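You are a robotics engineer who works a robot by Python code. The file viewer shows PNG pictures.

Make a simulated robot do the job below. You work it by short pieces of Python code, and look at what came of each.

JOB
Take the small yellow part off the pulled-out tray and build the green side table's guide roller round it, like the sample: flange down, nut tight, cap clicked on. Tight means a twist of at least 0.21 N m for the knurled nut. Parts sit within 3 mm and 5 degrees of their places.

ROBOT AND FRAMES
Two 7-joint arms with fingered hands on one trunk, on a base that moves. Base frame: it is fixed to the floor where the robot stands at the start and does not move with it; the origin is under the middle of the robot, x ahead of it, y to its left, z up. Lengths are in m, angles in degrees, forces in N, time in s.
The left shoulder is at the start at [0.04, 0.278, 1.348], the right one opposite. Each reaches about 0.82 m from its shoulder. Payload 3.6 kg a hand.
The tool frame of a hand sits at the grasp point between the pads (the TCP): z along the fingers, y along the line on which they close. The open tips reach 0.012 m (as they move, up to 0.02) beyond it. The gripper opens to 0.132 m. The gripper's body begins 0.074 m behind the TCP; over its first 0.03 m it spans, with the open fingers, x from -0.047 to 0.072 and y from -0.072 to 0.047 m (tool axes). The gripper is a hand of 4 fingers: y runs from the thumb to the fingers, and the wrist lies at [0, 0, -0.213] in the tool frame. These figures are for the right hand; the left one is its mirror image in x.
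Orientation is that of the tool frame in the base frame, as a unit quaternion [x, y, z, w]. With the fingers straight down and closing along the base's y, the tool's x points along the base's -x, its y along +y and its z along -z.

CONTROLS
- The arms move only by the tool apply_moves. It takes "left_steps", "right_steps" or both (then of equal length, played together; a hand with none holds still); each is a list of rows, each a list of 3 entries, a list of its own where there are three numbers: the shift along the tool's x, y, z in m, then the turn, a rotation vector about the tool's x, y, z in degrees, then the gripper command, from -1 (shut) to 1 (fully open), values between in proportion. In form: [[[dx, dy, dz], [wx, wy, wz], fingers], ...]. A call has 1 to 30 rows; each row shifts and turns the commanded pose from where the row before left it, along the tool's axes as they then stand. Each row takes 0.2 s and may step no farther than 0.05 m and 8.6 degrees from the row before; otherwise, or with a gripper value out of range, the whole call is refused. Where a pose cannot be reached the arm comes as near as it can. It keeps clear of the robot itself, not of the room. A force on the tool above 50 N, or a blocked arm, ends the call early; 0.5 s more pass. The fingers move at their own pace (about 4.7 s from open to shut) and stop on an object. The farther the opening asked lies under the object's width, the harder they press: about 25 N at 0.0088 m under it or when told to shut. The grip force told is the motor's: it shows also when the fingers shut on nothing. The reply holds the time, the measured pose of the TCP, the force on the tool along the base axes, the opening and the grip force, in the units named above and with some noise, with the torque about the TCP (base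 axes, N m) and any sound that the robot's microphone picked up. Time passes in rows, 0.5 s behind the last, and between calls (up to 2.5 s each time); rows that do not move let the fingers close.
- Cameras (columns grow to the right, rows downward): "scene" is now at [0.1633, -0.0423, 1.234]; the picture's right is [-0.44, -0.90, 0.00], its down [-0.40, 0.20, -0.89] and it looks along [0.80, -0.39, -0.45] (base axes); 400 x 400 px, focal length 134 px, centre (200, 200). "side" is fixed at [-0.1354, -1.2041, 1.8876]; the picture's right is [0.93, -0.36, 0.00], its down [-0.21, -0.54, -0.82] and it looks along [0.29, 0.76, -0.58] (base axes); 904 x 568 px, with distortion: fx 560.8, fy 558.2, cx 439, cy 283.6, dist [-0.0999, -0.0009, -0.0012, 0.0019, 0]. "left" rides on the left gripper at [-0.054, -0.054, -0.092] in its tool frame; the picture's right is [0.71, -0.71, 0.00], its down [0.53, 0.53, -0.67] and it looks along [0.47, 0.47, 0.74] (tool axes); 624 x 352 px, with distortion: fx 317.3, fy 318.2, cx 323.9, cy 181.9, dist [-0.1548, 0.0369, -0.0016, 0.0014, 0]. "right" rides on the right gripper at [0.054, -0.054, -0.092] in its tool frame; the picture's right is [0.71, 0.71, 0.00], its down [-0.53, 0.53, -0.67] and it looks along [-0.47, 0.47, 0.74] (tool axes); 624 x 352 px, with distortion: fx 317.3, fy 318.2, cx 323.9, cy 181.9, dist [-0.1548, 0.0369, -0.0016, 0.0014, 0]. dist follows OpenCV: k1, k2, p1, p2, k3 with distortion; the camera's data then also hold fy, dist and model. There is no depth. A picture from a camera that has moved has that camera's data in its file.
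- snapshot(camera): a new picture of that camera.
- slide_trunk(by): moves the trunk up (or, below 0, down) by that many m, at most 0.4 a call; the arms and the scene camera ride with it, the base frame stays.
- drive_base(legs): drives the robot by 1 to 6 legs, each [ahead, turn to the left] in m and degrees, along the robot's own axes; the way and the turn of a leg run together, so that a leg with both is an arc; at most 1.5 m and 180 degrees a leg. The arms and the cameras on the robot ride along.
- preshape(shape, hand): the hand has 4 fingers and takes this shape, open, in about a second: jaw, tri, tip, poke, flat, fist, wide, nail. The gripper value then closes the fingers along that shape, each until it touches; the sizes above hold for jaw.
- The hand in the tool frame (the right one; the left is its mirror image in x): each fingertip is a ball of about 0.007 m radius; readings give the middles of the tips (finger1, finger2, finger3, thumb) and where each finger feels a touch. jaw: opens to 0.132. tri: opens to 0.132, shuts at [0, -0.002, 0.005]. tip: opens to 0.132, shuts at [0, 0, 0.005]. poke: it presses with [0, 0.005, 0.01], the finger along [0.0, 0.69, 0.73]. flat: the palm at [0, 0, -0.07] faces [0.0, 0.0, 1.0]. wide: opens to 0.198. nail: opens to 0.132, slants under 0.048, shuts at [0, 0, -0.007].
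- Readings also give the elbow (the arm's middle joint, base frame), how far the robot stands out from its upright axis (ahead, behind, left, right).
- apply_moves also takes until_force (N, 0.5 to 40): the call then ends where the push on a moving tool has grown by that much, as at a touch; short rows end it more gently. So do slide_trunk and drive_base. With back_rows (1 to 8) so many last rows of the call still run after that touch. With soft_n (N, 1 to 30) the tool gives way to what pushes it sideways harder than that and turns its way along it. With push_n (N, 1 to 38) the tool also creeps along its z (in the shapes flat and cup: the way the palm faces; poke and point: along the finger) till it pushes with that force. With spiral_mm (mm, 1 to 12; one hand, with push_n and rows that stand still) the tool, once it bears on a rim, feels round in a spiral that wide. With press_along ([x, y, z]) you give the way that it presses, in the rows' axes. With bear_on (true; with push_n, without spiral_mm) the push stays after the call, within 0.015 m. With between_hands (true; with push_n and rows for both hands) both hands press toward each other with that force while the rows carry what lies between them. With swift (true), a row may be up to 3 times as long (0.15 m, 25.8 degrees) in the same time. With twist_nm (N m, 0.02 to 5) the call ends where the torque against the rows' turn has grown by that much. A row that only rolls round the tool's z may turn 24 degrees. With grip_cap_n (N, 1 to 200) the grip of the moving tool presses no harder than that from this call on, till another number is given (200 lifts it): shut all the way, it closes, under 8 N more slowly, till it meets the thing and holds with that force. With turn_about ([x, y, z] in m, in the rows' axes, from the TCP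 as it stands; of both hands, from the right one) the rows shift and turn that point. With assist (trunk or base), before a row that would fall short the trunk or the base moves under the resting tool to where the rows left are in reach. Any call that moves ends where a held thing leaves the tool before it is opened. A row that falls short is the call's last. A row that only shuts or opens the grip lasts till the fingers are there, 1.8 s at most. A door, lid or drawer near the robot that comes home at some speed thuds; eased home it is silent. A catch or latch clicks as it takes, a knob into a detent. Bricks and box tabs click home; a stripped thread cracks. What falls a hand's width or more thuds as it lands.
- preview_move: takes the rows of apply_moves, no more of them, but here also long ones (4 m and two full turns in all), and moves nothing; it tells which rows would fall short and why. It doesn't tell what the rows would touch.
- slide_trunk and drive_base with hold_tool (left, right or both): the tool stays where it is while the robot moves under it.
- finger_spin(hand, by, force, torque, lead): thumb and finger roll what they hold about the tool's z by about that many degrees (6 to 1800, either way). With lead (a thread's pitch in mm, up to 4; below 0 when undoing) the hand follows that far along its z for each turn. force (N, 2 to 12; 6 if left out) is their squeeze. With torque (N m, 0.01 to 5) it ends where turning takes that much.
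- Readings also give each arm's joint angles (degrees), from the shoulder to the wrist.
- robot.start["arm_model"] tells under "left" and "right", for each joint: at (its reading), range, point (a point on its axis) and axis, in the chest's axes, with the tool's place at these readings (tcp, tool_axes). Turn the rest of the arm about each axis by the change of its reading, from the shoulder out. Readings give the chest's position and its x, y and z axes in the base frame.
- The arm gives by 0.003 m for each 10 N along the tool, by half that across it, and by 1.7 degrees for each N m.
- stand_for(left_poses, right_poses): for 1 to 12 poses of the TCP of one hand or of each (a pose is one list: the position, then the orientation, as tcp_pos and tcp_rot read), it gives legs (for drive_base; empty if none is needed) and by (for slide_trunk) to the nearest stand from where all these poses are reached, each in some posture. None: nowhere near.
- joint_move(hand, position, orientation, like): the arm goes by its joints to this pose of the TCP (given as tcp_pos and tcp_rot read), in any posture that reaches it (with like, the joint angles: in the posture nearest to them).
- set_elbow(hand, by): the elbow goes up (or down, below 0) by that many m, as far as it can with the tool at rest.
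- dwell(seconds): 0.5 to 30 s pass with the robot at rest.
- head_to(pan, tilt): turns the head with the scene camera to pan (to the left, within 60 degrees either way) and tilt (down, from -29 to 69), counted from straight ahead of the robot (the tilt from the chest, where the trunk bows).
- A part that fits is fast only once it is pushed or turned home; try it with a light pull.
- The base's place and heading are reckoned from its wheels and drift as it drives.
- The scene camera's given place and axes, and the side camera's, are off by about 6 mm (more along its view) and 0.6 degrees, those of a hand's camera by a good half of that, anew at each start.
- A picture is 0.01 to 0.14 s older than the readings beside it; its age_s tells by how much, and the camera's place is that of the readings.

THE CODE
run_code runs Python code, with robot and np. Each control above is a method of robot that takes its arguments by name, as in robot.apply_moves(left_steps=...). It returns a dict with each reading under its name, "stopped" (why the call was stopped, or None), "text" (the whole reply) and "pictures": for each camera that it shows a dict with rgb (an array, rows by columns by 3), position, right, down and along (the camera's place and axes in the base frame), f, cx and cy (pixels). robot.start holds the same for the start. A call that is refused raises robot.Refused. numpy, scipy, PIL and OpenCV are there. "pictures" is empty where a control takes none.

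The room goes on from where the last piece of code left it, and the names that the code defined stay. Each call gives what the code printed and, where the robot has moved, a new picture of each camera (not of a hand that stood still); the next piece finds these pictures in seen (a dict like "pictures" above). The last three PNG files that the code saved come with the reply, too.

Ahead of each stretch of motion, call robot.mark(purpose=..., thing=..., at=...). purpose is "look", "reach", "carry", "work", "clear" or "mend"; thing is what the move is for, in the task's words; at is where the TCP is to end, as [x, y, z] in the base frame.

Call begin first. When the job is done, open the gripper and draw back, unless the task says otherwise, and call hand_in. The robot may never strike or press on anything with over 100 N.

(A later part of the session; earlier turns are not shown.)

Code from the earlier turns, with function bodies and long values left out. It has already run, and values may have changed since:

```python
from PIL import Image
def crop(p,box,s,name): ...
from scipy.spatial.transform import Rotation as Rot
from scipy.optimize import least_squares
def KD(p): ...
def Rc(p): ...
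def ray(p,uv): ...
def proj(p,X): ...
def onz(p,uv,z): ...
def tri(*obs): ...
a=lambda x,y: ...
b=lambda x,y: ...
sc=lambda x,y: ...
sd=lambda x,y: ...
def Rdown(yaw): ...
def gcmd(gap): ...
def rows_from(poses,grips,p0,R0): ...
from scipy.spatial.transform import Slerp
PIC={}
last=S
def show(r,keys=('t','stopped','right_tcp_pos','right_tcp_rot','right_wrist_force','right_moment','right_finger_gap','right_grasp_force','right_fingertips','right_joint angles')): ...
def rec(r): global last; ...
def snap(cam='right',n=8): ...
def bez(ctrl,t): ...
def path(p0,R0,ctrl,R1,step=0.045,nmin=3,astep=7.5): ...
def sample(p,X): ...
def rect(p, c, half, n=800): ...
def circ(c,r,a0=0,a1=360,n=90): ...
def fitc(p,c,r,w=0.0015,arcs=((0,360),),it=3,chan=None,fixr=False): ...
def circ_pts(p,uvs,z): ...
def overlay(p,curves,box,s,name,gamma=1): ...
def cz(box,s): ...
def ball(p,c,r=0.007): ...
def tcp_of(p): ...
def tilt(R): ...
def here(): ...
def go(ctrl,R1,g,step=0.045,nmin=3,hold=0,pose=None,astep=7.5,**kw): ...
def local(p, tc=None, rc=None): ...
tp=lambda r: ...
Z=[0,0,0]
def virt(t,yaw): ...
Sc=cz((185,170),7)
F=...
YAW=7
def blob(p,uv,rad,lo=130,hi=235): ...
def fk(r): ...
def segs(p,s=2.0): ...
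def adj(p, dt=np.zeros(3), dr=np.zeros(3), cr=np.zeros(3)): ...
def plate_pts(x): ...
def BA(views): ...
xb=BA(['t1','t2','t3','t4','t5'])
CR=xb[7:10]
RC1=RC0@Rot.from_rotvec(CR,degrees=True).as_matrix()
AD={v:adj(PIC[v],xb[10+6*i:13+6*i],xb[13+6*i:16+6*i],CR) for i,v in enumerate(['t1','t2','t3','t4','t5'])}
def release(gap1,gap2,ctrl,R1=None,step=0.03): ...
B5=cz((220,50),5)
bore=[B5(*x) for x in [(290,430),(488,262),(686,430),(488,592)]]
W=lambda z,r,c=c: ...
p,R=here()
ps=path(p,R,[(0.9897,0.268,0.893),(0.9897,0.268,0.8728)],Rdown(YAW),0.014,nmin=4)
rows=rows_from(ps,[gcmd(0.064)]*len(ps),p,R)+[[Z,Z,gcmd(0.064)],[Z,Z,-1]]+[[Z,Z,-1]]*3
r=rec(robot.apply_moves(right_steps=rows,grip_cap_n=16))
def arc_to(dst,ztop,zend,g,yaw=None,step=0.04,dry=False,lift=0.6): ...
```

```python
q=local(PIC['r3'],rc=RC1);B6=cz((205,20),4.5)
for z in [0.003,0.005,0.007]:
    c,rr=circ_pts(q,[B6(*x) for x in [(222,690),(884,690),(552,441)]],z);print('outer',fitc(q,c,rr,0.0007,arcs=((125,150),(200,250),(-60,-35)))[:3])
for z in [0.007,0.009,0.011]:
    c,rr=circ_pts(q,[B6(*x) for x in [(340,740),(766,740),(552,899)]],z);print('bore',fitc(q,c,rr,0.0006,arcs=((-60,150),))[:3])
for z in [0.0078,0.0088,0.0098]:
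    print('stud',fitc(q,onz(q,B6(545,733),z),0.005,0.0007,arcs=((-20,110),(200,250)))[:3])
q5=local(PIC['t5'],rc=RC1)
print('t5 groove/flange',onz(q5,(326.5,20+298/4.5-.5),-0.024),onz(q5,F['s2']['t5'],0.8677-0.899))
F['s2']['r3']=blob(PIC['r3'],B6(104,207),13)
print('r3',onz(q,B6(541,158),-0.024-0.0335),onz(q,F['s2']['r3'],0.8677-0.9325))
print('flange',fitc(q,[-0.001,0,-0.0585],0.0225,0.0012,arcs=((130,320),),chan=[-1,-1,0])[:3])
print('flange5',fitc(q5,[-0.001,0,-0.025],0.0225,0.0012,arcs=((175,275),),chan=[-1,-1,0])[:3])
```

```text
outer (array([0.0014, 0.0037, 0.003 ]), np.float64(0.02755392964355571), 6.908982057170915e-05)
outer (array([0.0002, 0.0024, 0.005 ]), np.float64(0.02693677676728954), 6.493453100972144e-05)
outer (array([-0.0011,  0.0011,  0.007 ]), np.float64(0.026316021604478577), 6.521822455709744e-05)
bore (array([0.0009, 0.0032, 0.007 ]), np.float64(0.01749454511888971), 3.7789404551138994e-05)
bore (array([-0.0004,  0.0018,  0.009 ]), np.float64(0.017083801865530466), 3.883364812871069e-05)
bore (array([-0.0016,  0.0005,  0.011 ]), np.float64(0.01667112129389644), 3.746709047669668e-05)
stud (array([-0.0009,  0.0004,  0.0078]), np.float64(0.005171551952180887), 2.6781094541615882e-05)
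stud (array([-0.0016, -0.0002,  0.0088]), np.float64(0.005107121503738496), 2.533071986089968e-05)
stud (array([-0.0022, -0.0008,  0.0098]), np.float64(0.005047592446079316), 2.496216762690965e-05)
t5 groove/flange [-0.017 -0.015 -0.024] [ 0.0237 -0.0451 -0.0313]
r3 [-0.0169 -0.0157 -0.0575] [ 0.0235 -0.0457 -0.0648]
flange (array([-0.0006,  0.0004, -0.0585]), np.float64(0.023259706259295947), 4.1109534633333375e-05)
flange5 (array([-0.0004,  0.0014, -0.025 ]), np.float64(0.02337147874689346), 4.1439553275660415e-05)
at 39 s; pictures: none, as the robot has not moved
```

```python
r=rec(robot.apply_moves(right_steps=[[[0.0006,-0.001,0.001],Z,-1],[[0.0004,-0.0006,0.002],Z,-1],[[0,0,0.003],Z,-1],[[0,0,0.003],Z,-1]]+[[[0,0,0.0045],Z,-1]]*6+[[[0,0,0.002],Z,-1]]*5,until_force=8));show(r)
print(here()[0])
PIC['r4']=snap(n=16);crop(PIC['r4'],(205,50,445,300),4,'a.png')
```

```text
t: 42.5
right_tcp_pos: [0.8312, 0.4164, 0.896]
right_tcp_rot: [-0.061, 0.998, -0.001, -0.001]
right_wrist_force: [0.6, -0.2, 2.3]
right_moment: [0.04, 0.0, 0.01]
right_finger_gap: 0.0493
right_grasp_force: 16.0
right_shape: jaw
right_fingertips: [[0.0308, -0.0007, 0.0047], [0.0, 0.031, 0.0037], [-0.0301, -0.0003, 0.005], [-0.0011, -0.0297, 0.0049]]
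right_touch: [[0.0271, 0.0002, 0.0061], [0.0002, 0.0264, 0.0033], [-0.0274, 0.0001, 0.0039], [-0.0001, -0.0257, 0.0052]]
right_joint angles: [62.8, 63.9, -98.6, 91.6, 82.5, -50.2, 13.8]
right_elbow: [0.884, 0.2003, 1.2927]
right joints allow a turn about the tool's z of: [160.0, -180.0]
trunk travel left (down, up): [-0.608, 0.067]
robot x, y, heading: [0.3175, 0.1753, 67.0]
stands out: [0.481, 0.256, 0.57, 0.586]
chest position: [0.3177, 0.1759, 1.3306]
stopped in row 13 (right hand): the force on the tool changed by as much as was asked; the commanded pose now lies on the row's line, as far along as the tool got
[0.8307 0.4149 0.8966]
at 43 s; pictures: scene, right, side, a.png
```

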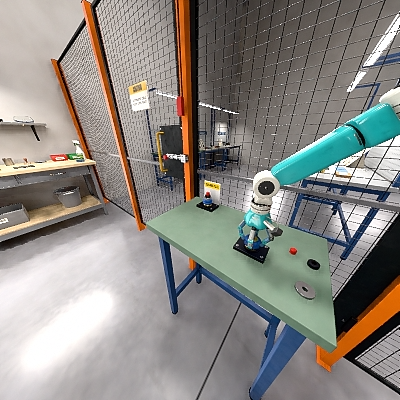

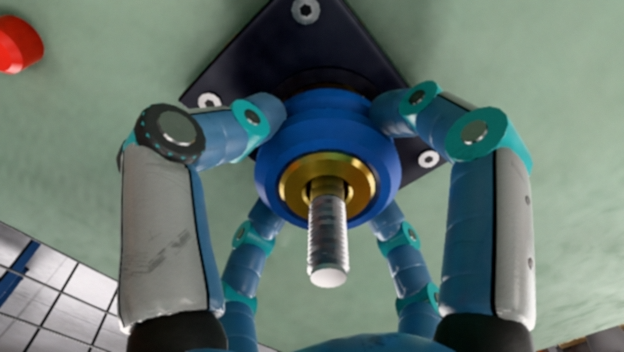

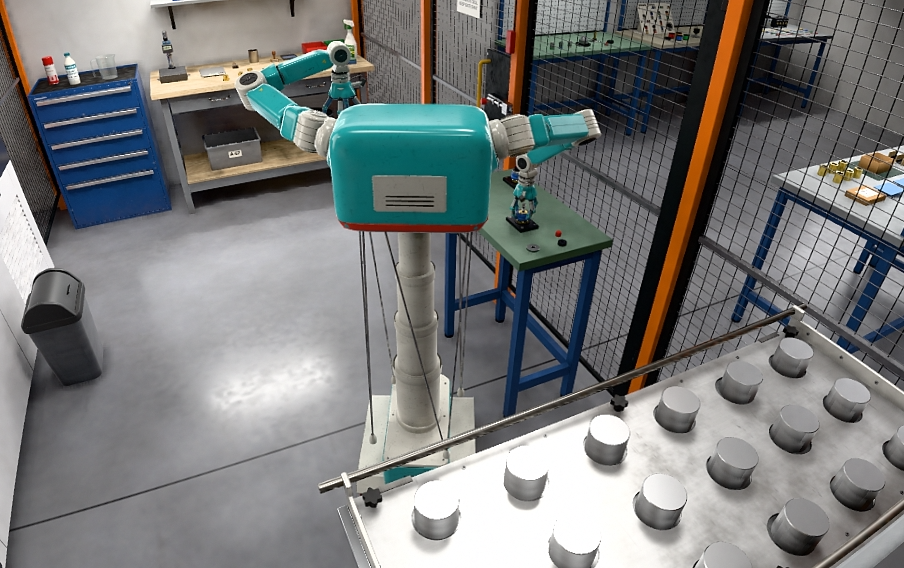

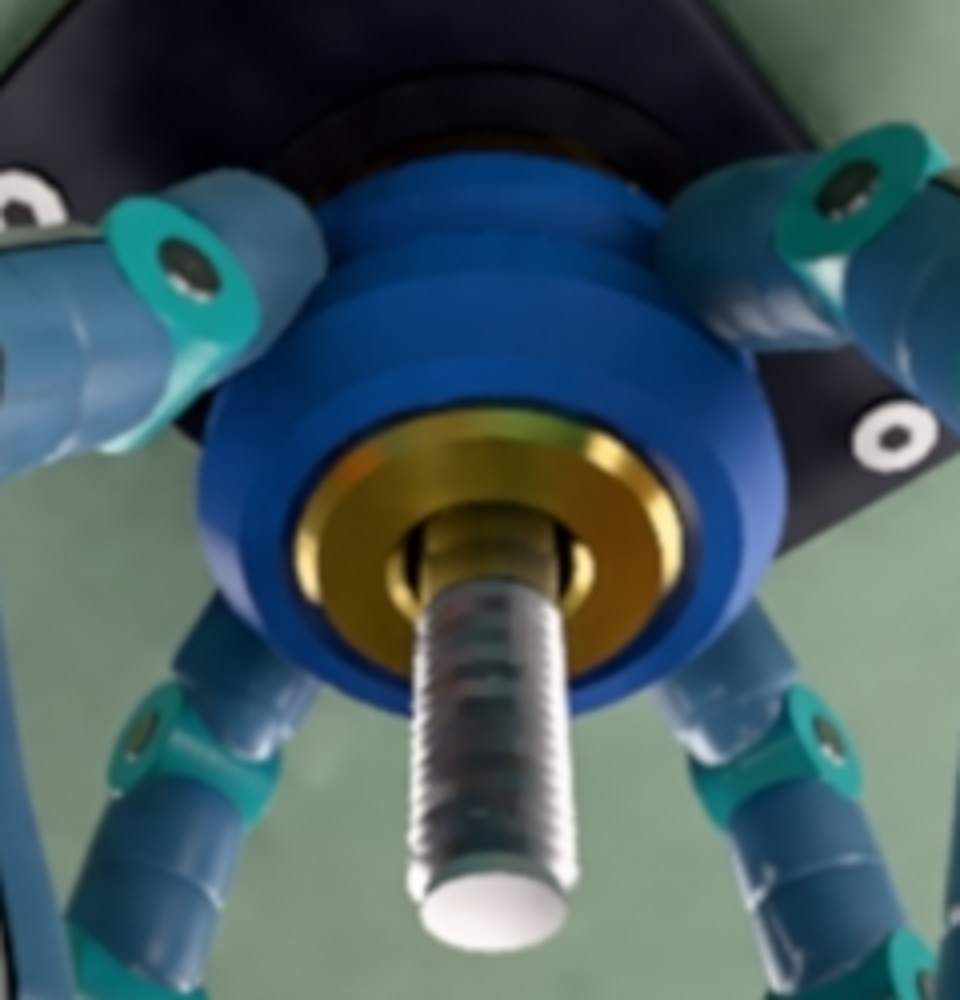

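```python
PIC['scene8']=snap('scene',n=24)
# refine the scene and start cameras from points now known
PP=plate_pts(xb[:7]);PP['roller']=np.array([0.9885,0.268,0.882])
capv={'t1':F['cap']['t1']}
def refit(p,pairs,st=0.006,sr=0.6):
    def mk(x):
        q=dict(p);q['position']=p['position']+x[:3];q['right'],q['down'],q['along']=(Rot.from_rotvec(x[3:],degrees=True).as_matrix()@Rc(p)).T;return q
    f=least_squares(lambda x:np.r_[x[:3]/st,x[3:]/sr,np.concatenate([(proj(mk(x),X)[0]-uv)/0.3 for X,uv in pairs])],np.zeros(6),x_scale='jac')
    print(f.x,2*f.cost);return mk(f.x)
SCN=refit(PIC['scene5'],[(PP[k],F[k]['scene5']) for k in ['s1','s2','s3','top','roller']])
STA=refit(PIC['start'],[(PP[k],F[k]['start']) for k in ['s1','s2','s3','top','roller']],0.008,0.6)
print('washer',onz(SCN,Sc(845,833),0.857),onz(STA,b(418,250),0.857))
print(fitc(SCN,onz(SCN,Sc(845,833),0.857),0.022,0.005,chan=[-1,1,-1])[:3],fitc(STA,onz(STA,b(418,250),0.857),0.022,0.005,chan=[-1,0,-1])[:3])
print('nut',onz(SCN,Sc(903,660),0.860),onz(STA,b(258,343),0.860))
print('cap',onz(AD['t1'],F['cap']['t1'],0.872),onz(SCN,F['cap']['scene5'],0.872))
crop(PIC['scene5'],(285,250,330,305),18,'a.png')
Image.fromarray((255*(PIC['t2']['rgb']/255.)**0.7).astype(np.uint8)).crop((335,240,405,320)).rotate(180).resize((840,960),Image.BICUBIC).save('b.png')
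crop(PIC['side1'],(520,222,590,258),16,'c.png')
```

```text
[ 0.004   0.0039  0.0072  0.79   -0.1485  0.0164] 8.084606501341128
[-0.0012 -0.0022  0.0052 -0.1164  0.3753  0.0707] 6.568458367156827
washer [0.7827 0.2443 0.857 ] [0.7849 0.248  0.857 ]
(array([0.7813, 0.2453, 0.857 ]), np.float64(0.022731509968332897), 0.0006647652850374063) (array([0.7845, 0.2482, 0.857 ]), np.float64(0.022945417537649174), 0.00017016840765138493)
nut [0.8917 0.2345 0.86  ] [0.895  0.2351 0.86  ]
cap [0.9113 0.2971 0.872 ] [0.905  0.2959 0.872 ]
at 43 s; pictures: a.png, b.png, c.png
```

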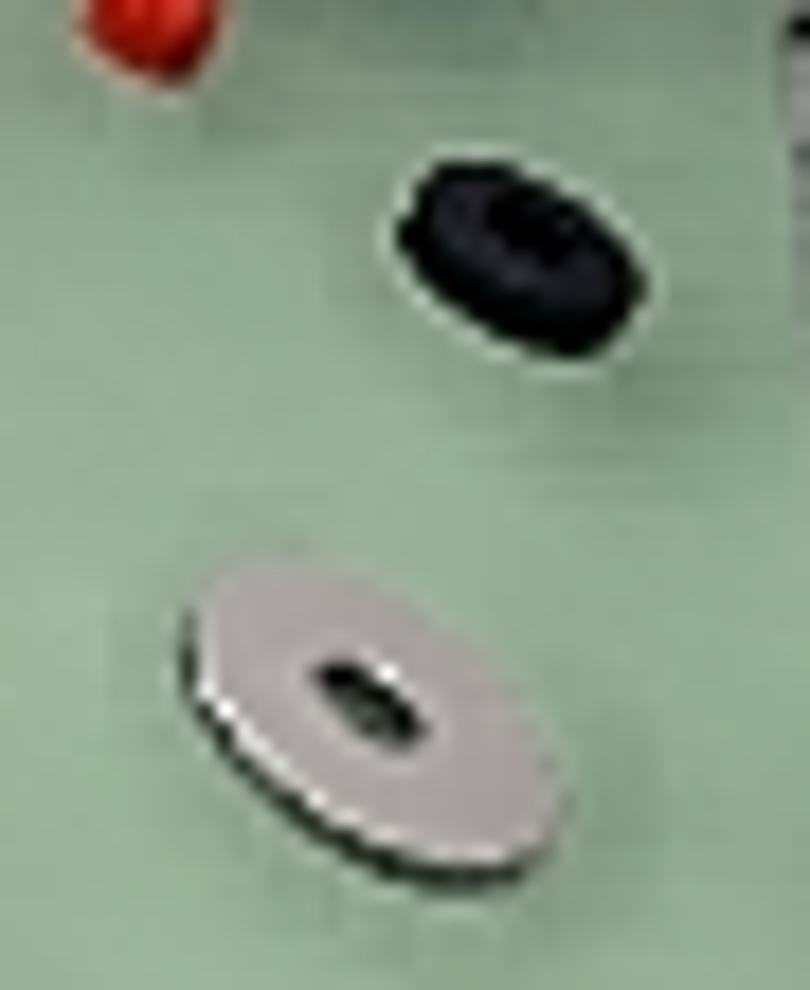

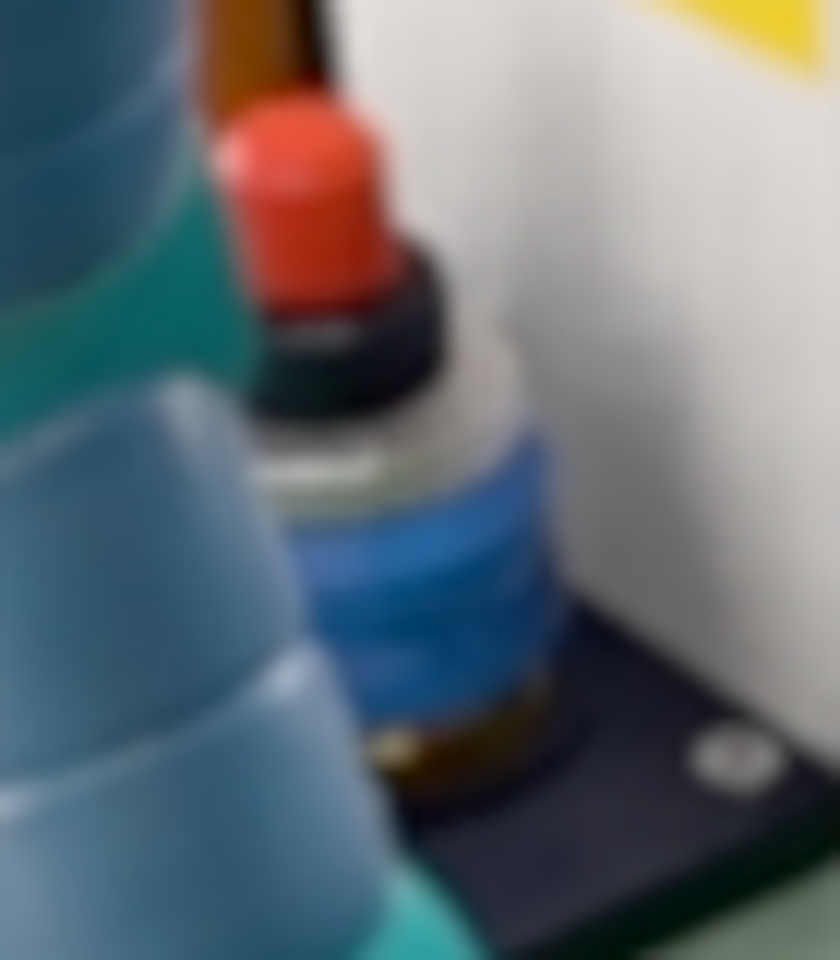

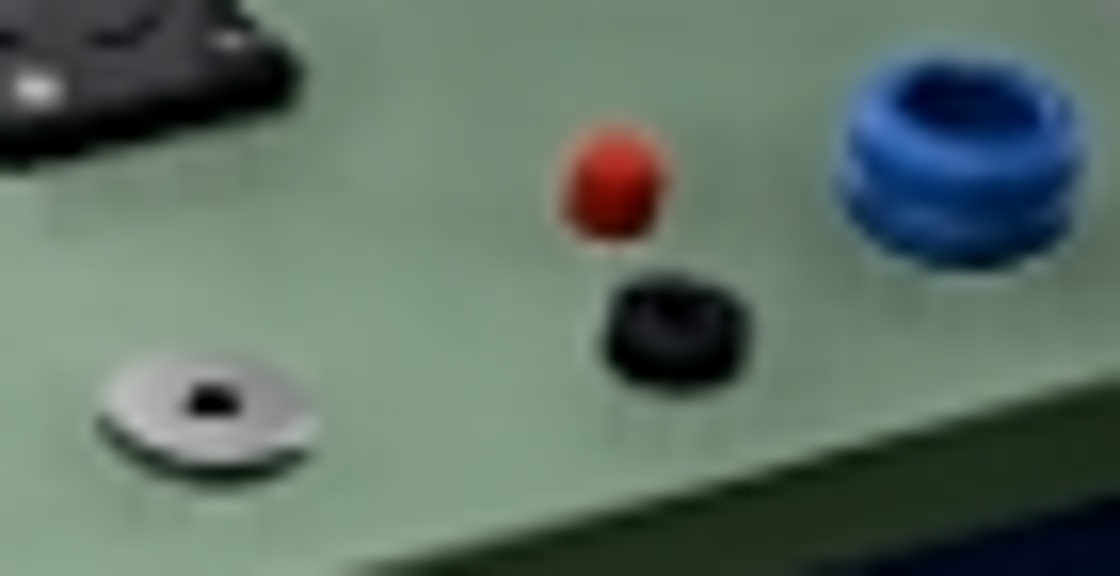

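```python
robot.mark(purpose='clear',thing='blue roller',at=[0.83,0.411,0.97])
release(0.060,0.062,[(0.8307,0.415,0.95),(0.83,0.411,0.97)])
PIC['u2']=snap(n=16)
robot.mark(purpose='reach',thing='washer',at=[0.785,0.246,0.865])
go([(0.80,0.31,0.978),(0.785,0.246,0.96),(0.785,0.246,0.885)],Rdown(YAW),gcmd(0.062),step=0.04)
PIC['w1']=snap(n=16);crop(PIC['u2'],(220,0,430,160),5,'a.png');crop(PIC['w1'],(220,50,430,210),5,'b.png')
```

```text
t: 45.2
right_tcp_pos: [0.8304, 0.4127, 0.9698]
right_tcp_rot: [-0.061, 0.998, -0.001, -0.002]
right_wrist_force: [-0.4, -0.5, 0.1]
right_moment: [0.01, -0.02, -0.01]
right_finger_gap: 0.0617
right_grasp_force: 0.0
right_shape: jaw
right_fingertips: [[0.0367, -0.0003, 0.004], [-0.0004, 0.037, 0.0045], [-0.0374, -0.0005, 0.0049], [0.0003, -0.0378, 0.0051]]
right_joint angles: [68.5, 71.9, -95.6, 101.2, 85.7, -57.4, 14.3]
right_elbow: [0.8932, 0.1761, 1.3387]
right joints allow a turn about the tool's z of: [150.0, -180.0]
trunk travel left (down, up): [-0.608, 0.067]
robot x, y, heading: [0.3175, 0.1752, 67.0]
stands out: [0.482, 0.256, 0.569, 0.605]
chest position: [0.3182, 0.1763, 1.3306]
[0.8317 0.4126 0.9696]
t: 47.6
right_tcp_pos: [0.7859, 0.2451, 0.8827]
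right_tcp_rot: [-0.062, 0.998, -0.003, 0.001]
right_wrist_force: [-0.5, 0.0, 0.4]
right_moment: [0.01, -0.02, 0.01]
right_finger_gap: 0.0617
right_grasp_force: 0.0
right_shape: jaw
right_fingertips: [[0.0367, -0.0003, 0.004], [-0.0004, 0.037, 0.0045], [-0.0374, -0.0005, 0.0049], [0.0003, -0.0378, 0.0051]]
right_joint angles: [49.7, 81.0, -103.2, 121.4, 51.5, -45.4, 37.7]
right_elbow: [0.9027, 0.0958, 1.3148]
right joints allow a turn about the tool's z of: [150.0, -240.0]
trunk travel left (down, up): [-0.608, 0.067]
robot x, y, heading: [0.3175, 0.1752, 67.0]
stands out: [0.457, 0.255, 0.569, 0.644]
chest position: [0.3182, 0.176, 1.3315]
rows 9 cam tcp [0.7839 0.245  0.8828] [ 0.0903 -0.6011  6.9389]
at 48 s; pictures: scene, right, side, a.png, b.png
```

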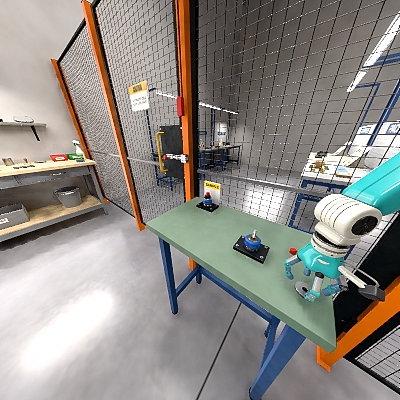

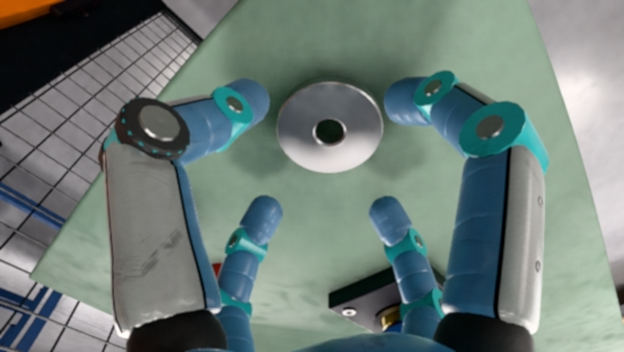

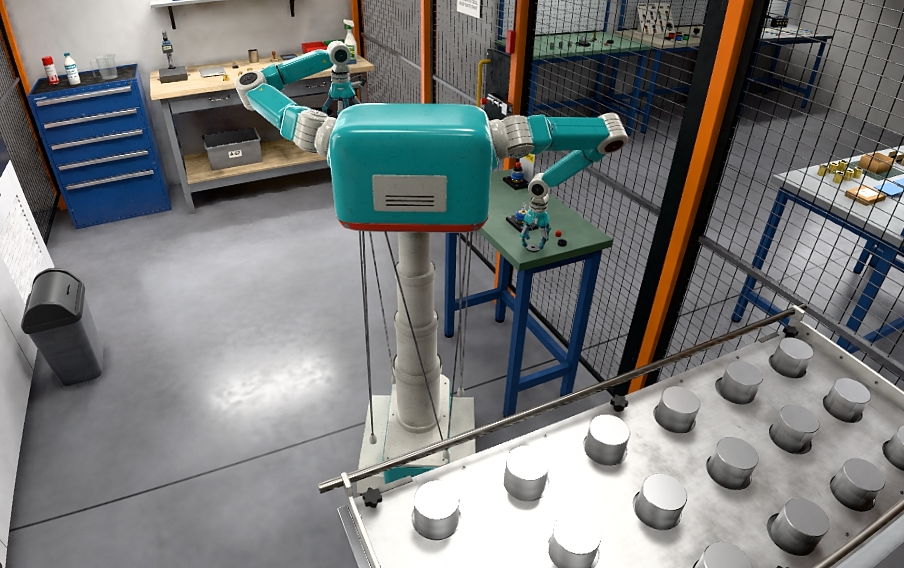

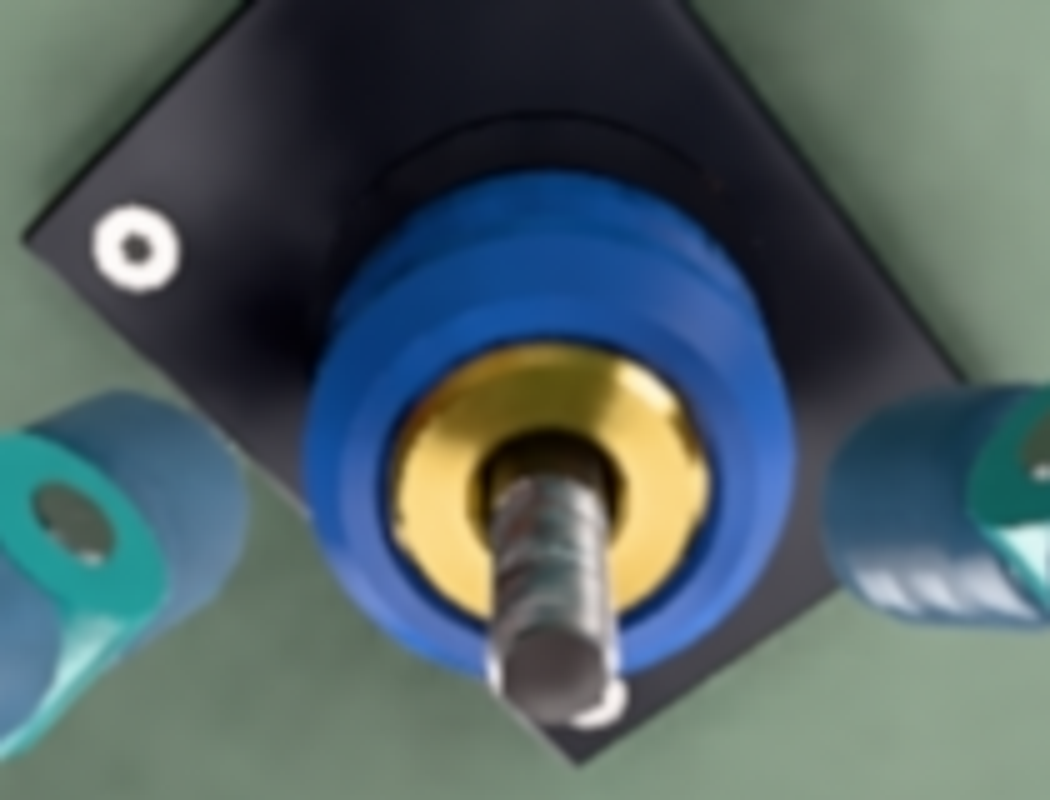

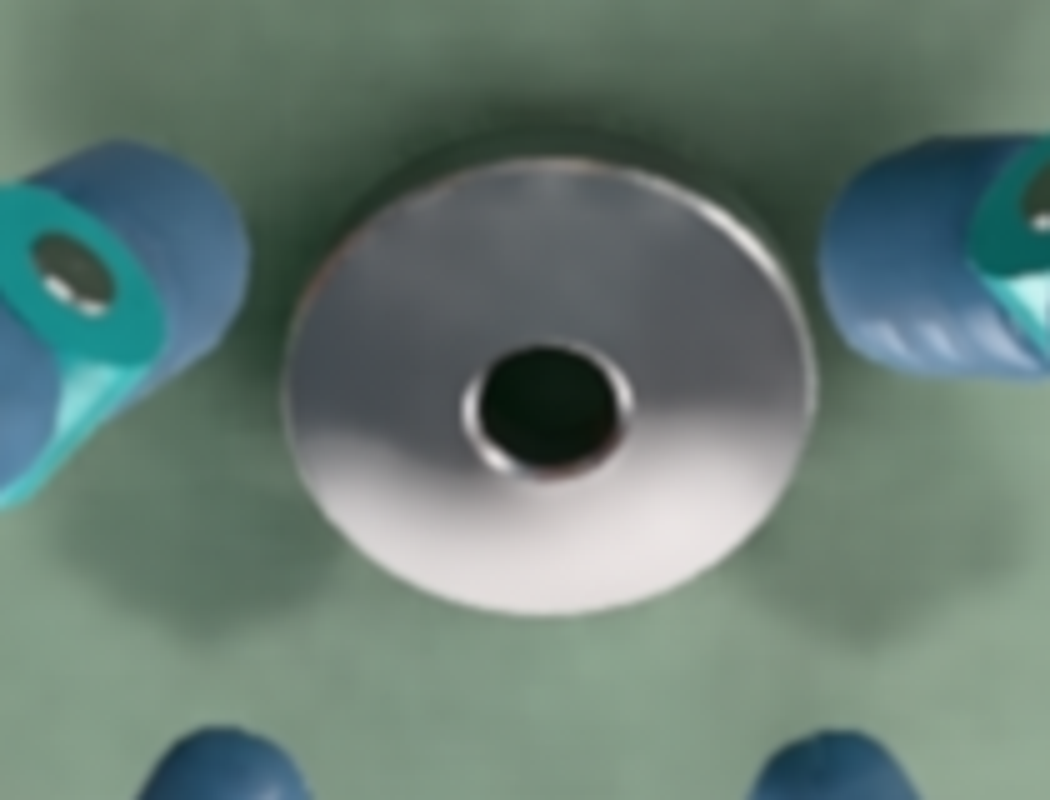

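```python
AD['w1']=adj(PIC['w1'],cr=CR)
for z in [0.855,0.858,0.861]:
    c,rr=circ_pts(AD['w1'],[B5(*x) for x in [(281,390),(550,618),(820,385),(550,154)]],z);print(c,rr,fitc(AD['w1'],c,rr,0.0008,chan=[-1,-1,-1])[:3],fitc(AD['w1'],c,0.0062,0.0008,chan=[1,1,1])[:3])
c,rr=fitc(AD['w1'],*circ_pts(AD['w1'],[B5(*x) for x in [(281,390),(550,618),(820,385),(550,154)]],0.858),0.0008,chan=[-1,-1,-1])[:2]
overlay(AD['w1'],[circ(c,rr),circ(c-[0,0,0.006],rr,160,300,20)],(260,60,400,185),8,'a.png',gamma=0.6)
print(tilt(Rot.from_quat(last['right_tcp_rot'])))
```

```text
[0.7823 0.2473 0.855 ] 0.024044862581412692 (array([0.7824, 0.2471, 0.855 ]), np.float64(0.023749881275604765), 7.527478441278664e-05) (array([0.7824, 0.2471, 0.855 ]), np.float64(0.006275688358575727), 5.4165860053693744e-05)
[0.7812 0.2458 0.858 ] 0.023445738098496437 (array([0.7813, 0.2456, 0.858 ]), np.float64(0.023158470574388364), 7.561014957052983e-05) (array([0.7813, 0.2456, 0.858 ]), np.float64(0.006117965654706991), 5.132069267940742e-05)
[0.78   0.2442 0.861 ] 0.02284661361558157 (array([0.7801, 0.244 , 0.861 ]), np.float64(0.022567804956829095), 7.863367575052654e-05) (array([0.7801, 0.2441, 0.861 ]), np.float64(0.005962969765751625), 5.235432401713225e-05)
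[ 0.1357 -0.336   7.1095]
at 48 s; pictures: a.png
```

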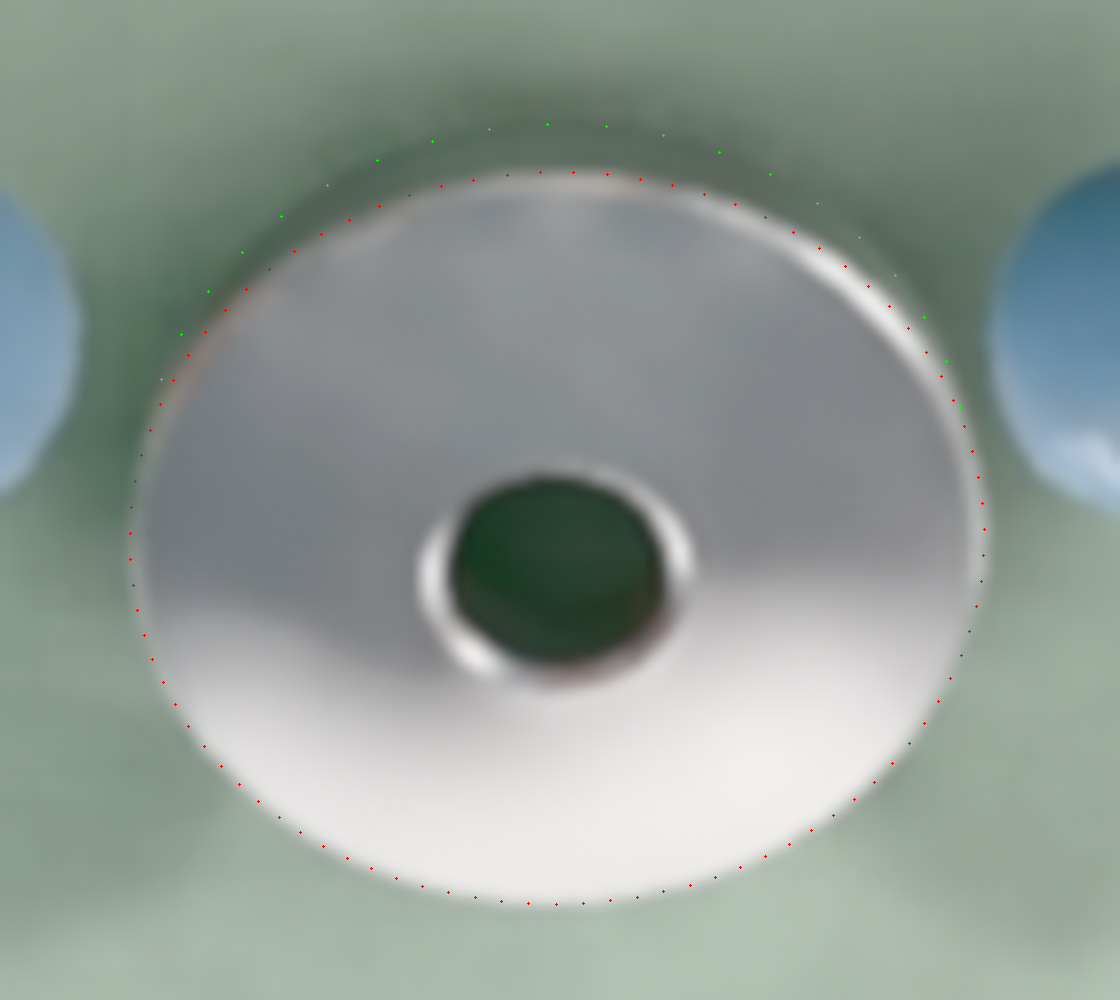

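```python
def here2():
    p,R=here();R2=Rot.from_quat(last['right_tcp_rot'])
    return p,Rot.concatenate([R,R2]).mean()
p,R=here2();ps=path(p,R,[(0.7818,0.2447,0.876),(0.7818,0.2447,0.868)],Rdown(YAW),0.005,nmin=3)
ps+=[(np.array([0.7818,0.2447,0.868-0.0012*i]),Rdown(YAW)) for i in range(1,9)]
r=rec(robot.apply_moves(right_steps=rows_from(ps,[gcmd(0.054)]*len(ps),p,R),until_force=3));show(r);print(here()[0],tilt(here2()[1]))
PIC['w2']=snap(n=16);crop(PIC['w2'],(215,70,435,250),5,'a.png')
```

```text
t: 50.9
right_tcp_pos: [0.7827, 0.2458, 0.8635]
right_tcp_rot: [-0.061, 0.998, 0.002, 0.003]
right_wrist_force: [0.3, 0.1, 0.8]
right_moment: [0.04, 0.02, 0.01]
right_finger_gap: 0.0544
right_grasp_force: 0.1
right_shape: jaw
right_fingertips: [[0.0345, -0.0005, 0.0055], [0.0001, 0.0335, 0.0046], [-0.0328, 0.0002, 0.0049], [0.0001, -0.0341, 0.005]]
right_touch: [[0.0325, -0.0024, 0.013], -, [-0.033, -0.0014, 0.0128], -]
right_joint angles: [48.6, 78.3, -104.8, 118.9, 47.9, -43.3, 40.6]
right_elbow: [0.8989, 0.1034, 1.3019]
right joints allow a turn about the tool's z of: [240.0, -250.0]
trunk travel left (down, up): [-0.609, 0.067]
robot x, y, heading: [0.3175, 0.1753, 67.0]
stands out: [0.457, 0.256, 0.569, 0.64]
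chest position: [0.3181, 0.1758, 1.3312]
stopped in row 13 (right hand): the force on the tool changed by as much as was asked; the commanded pose now lies on the row's line, as far along as the tool got
[0.782  0.2454 0.8641] [0.304  0.2303 7.0065]
at 51 s; pictures: scene, right, side, a.png
```

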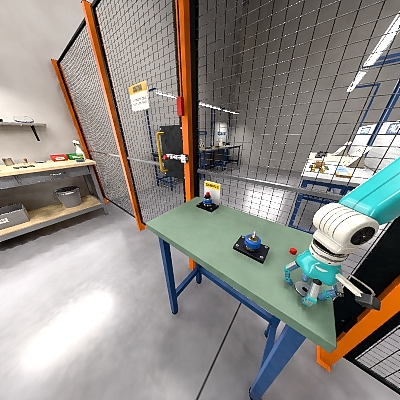

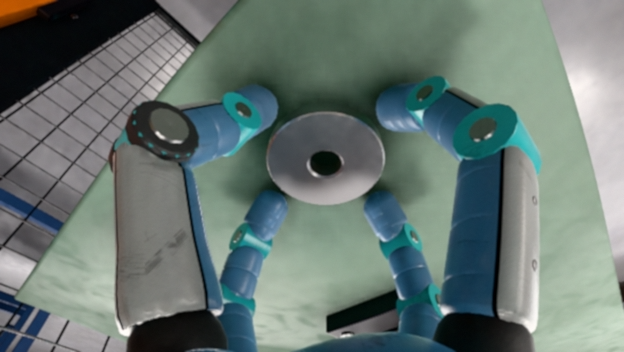

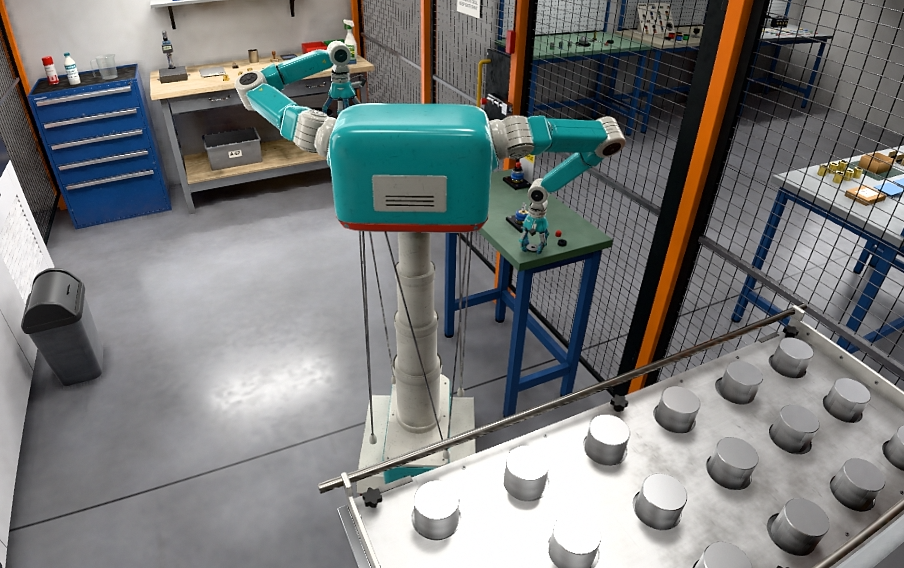

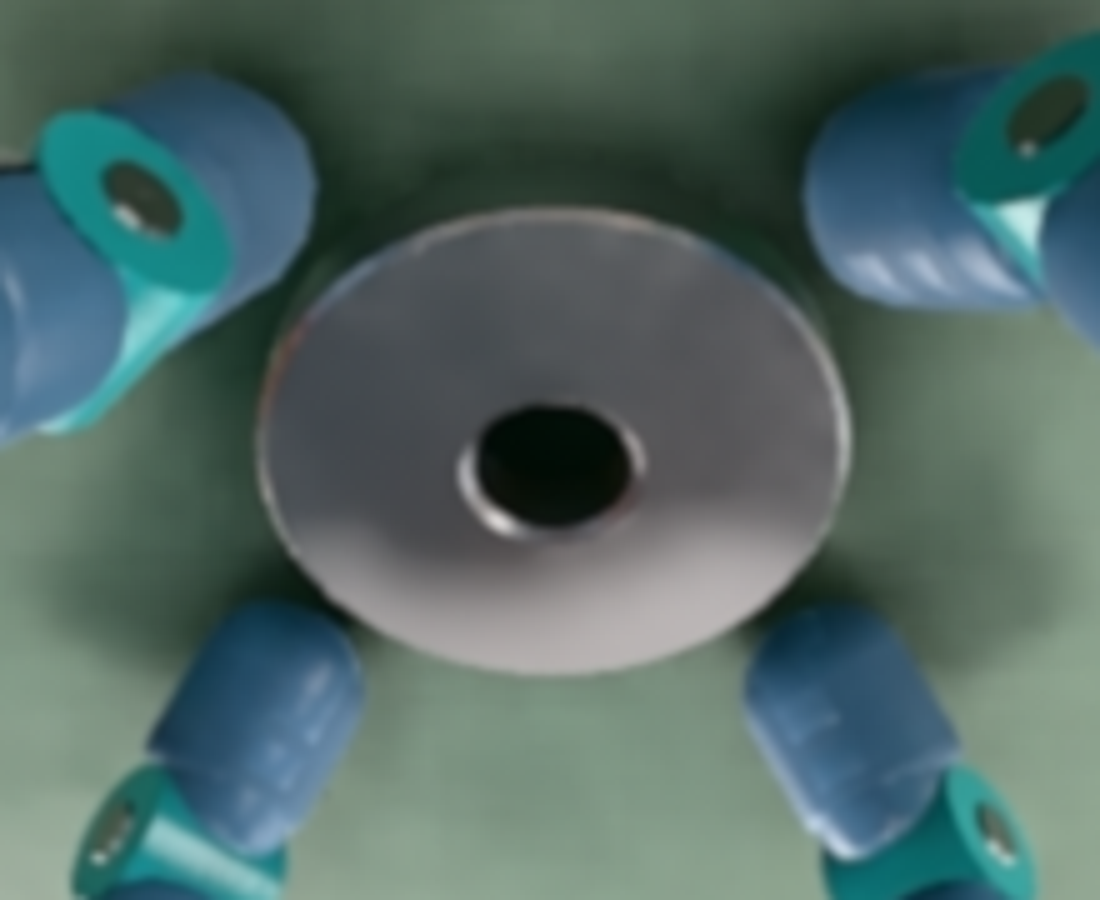

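```python
r=rec(robot.apply_moves(right_steps=[[[0,0,0.0003],Z,-1]]+[[Z,Z,-1]]*4,grip_cap_n=9));show(r);print(here()[0],tilt(here2()[1]))
PIC['w3']=snap(n=16);crop(PIC['w3'],(215,70,435,250),5,'a.png')
```

```text
t: 52.9
right_tcp_pos: [0.7828, 0.2453, 0.8633]
right_tcp_rot: [-0.061, 0.998, 0.002, 0.003]
right_wrist_force: [-0.2, 1.1, 2.1]
right_mean force: [0.09, 0.44, 2.09]
right_moment: [-0.01, -0.02, 0.02]
right_finger_gap: 0.0405
right_grasp_force: 8.5
right_shape: jaw
right_fingertips: [[0.0277, 0.0004, 0.0046], [-0.0002, 0.0268, 0.0052], [-0.0274, -0.0004, 0.0051], [-0.0005, -0.0258, 0.0053]]
right_touch: [[0.023, 0.0004, 0.0056], [-0.0002, 0.0234, 0.0065], [-0.022, -0.0001, 0.0051], [0.0, -0.0226, 0.0061]]
right_joint angles: [48.5, 78.4, -104.8, 118.9, 47.8, -43.2, 40.6]
right_elbow: [0.9002, 0.0987, 1.3009]
right joints allow a turn about the tool's z of: [240.0, -250.0]
trunk travel left (down, up): [-0.609, 0.067]
robot x, y, heading: [0.3175, 0.1753, 67.0]
stands out: [0.457, 0.256, 0.57, 0.64]
chest position: [0.3181, 0.176, 1.3312]
[0.7822 0.245  0.8638] [0.2867 0.239  7.0109]
at 53 s; pictures: scene, right, side, a.png
```

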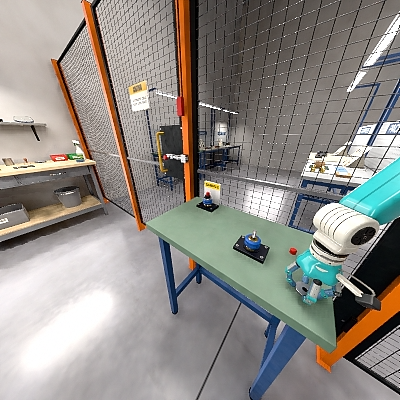

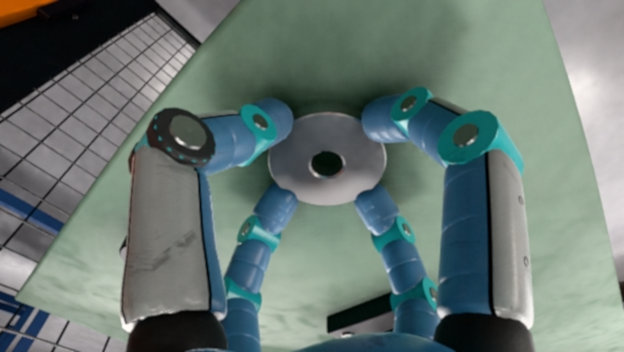

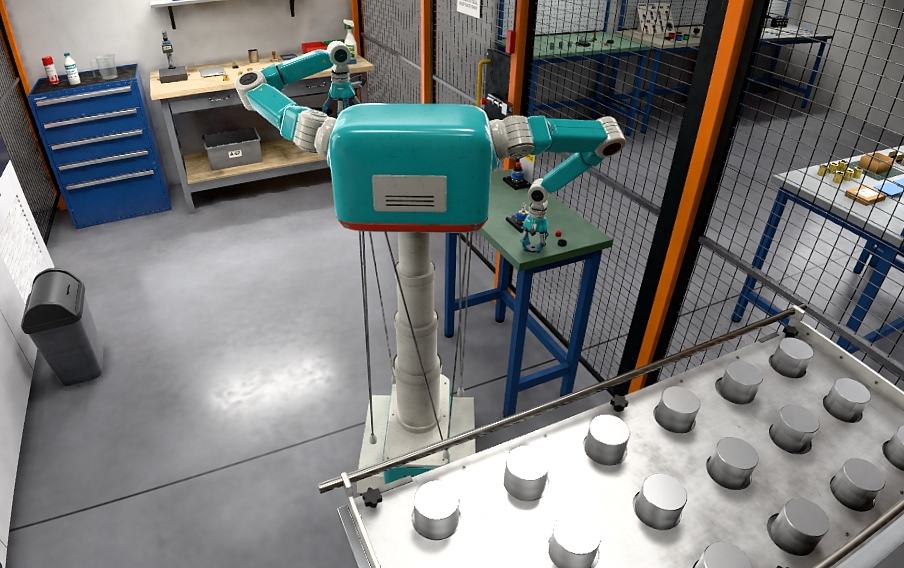

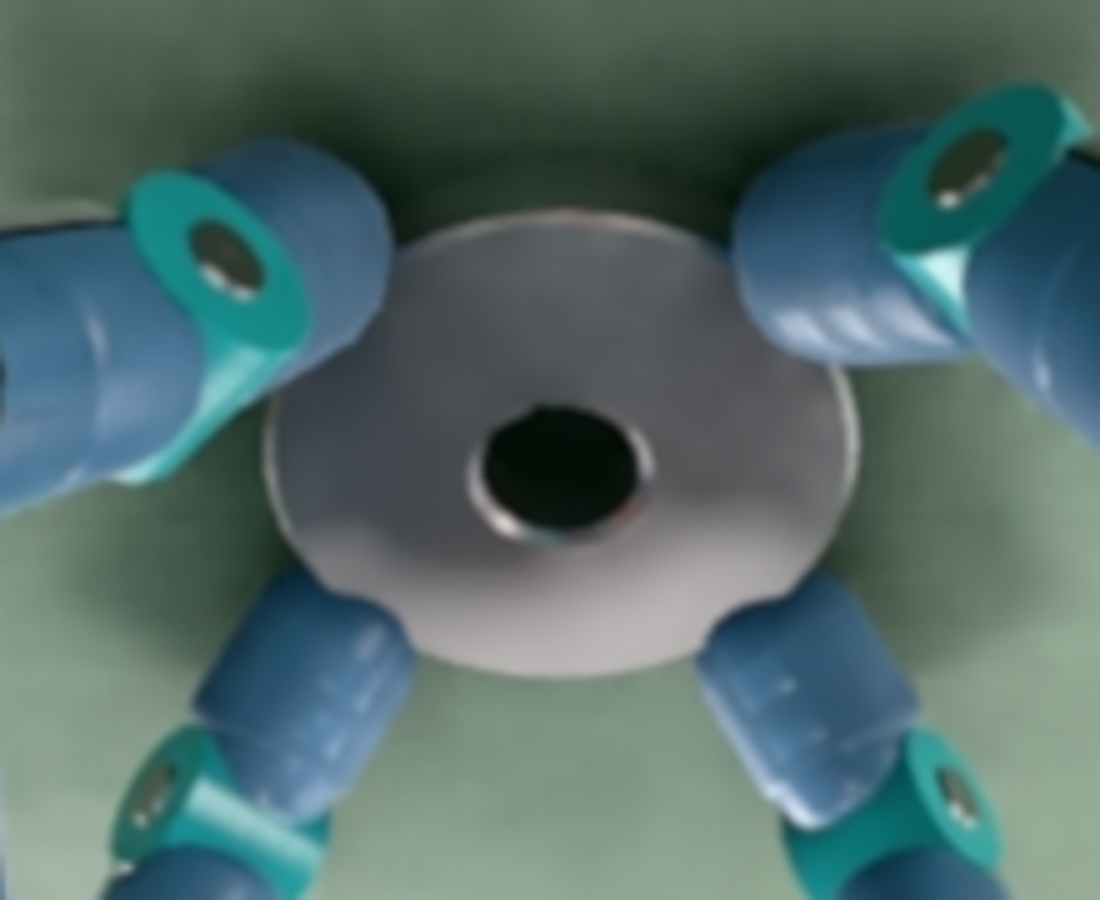

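```python
def washer_local(p,z=-0.0057):
    q=local(p,rc=RC1);c0=onz(q,(326.6,163),z)
    return fitc(q,c0,0.023,0.0012,arcs=((25,65),(120,150),(205,245),(-60,-30)),chan=[-1,0,-1])[:3],fitc(q,c0,0.0062,0.0008,chan=[1,1,1])[:3]
w3=washer_local(PIC['w3']);print(w3)
robot.mark(purpose='carry',thing='washer',at=[0.831,0.416,0.921])
r=rec(robot.apply_moves(right_steps=[[[0,0,-d],Z,-1] for d in (0.003,0.006,0.008,0.008)]));show(r)
PIC['w4']=snap(n=8);w4=washer_local(PIC['w4']);print(w4)
if r['stopped'] is None and np.linalg.norm(w4[0][0]-w3[0][0])<0.0008 and r['right_finger_gap']>0.038:
    arc_to((0.831,0.4158),0.972,0.960,-1,step=0.035)
    PIC['w5']=snap(n=16);print(washer_local(PIC['w5']));crop(PIC['w5'],(215,20,435,220),5,'a.png')
```

```text
((array([ 0.0002,  0.0023, -0.0057]), np.float64(0.023250578715929327), 9.792685778358887e-05), (array([ 0.0002,  0.0022, -0.0057]), np.float64(0.006151484885199965), 2.7584342395192262e-05))
t: 54.0
right_tcp_pos: [0.7829, 0.2444, 0.8873]
right_tcp_rot: [-0.061, 0.998, 0.002, 0.003]
right_wrist_force: [-0.5, -0.2, -1.0]
right_moment: [0.03, 0.01, -0.02]
right_finger_gap: 0.0403
right_grasp_force: 9.0
right_shape: jaw
right_fingertips: [[0.0277, 0.0004, 0.0046], [-0.0002, 0.0268, 0.0052], [-0.0263, -0.0007, 0.0056], [-0.0005, -0.0258, 0.0053]]
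right_touch: [[0.0235, -0.0003, 0.0059], [0.0002, 0.0231, 0.0076], [-0.0215, -0.0003, 0.0071], [-0.0001, -0.0217, 0.0059]]
right_joint angles: [50.6, 81.7, -104.4, 122.9, 49.9, -45.1, 39.4]
right_elbow: [0.9031, 0.0935, 1.3196]
right joints allow a turn about the tool's z of: [140.0, -240.0]
trunk travel left (down, up): [-0.609, 0.067]
robot x, y, heading: [0.3175, 0.1753, 67.0]
stands out: [0.457, 0.256, 0.569, 0.645]
chest position: [0.3181, 0.1758, 1.3312]
((array([-0.0003,  0.0017, -0.0057]), np.float64(0.023132040134703297), 7.733479333873333e-05), (array([-0.0001,  0.0017, -0.0057]), np.float64(0.005756812562152072), 9.786323957518056e-05))
t: 56.8
right_tcp_pos: [0.833, 0.4169, 0.9619]
right_tcp_rot: [-0.061, 0.998, 0.002, 0.003]
right_wrist_force: [0.4, 0.1, -0.8]
right_moment: [0.02, -0.01, 0.01]
right_finger_gap: 0.0403
right_grasp_force: 8.7
right_shape: jaw
right_fingertips: [[0.0277, 0.0004, 0.0046], [-0.0002, 0.0268, 0.0052], [-0.0263, -0.0007, 0.0056], [-0.0005, -0.0258, 0.0053]]
right_touch: [[0.0226, 0.0003, 0.0073], [0.0008, 0.0236, 0.0064], [-0.0224, 0.0003, 0.0065], [0.0002, -0.0218, 0.0061]]
right_joint angles: [67.9, 70.7, -95.9, 100.2, 84.5, -56.6, 14.9]
right_elbow: [0.8908, 0.1836, 1.3367]
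right joints allow a turn about the tool's z of: [160.0, -180.0]
trunk travel left (down, up): [-0.609, 0.067]
robot x, y, heading: [0.3175, 0.1753, 67.0]
stands out: [0.48, 0.257, 0.569, 0.602]
chest position: [0.3184, 0.1762, 1.3312]
[0.831  0.4173 0.9619] [0.1052 0.1253 7.1175]
((array([-0.0003,  0.0017, -0.0057]), np.float64(0.023109519420679073), 8.232376147414983e-05), (array([-0.0005,  0.0015, -0.0057]), np.float64(0.006124081934721701), 6.627158260531741e-05))
at 57 s; pictures: scene, right, side, a.png
```

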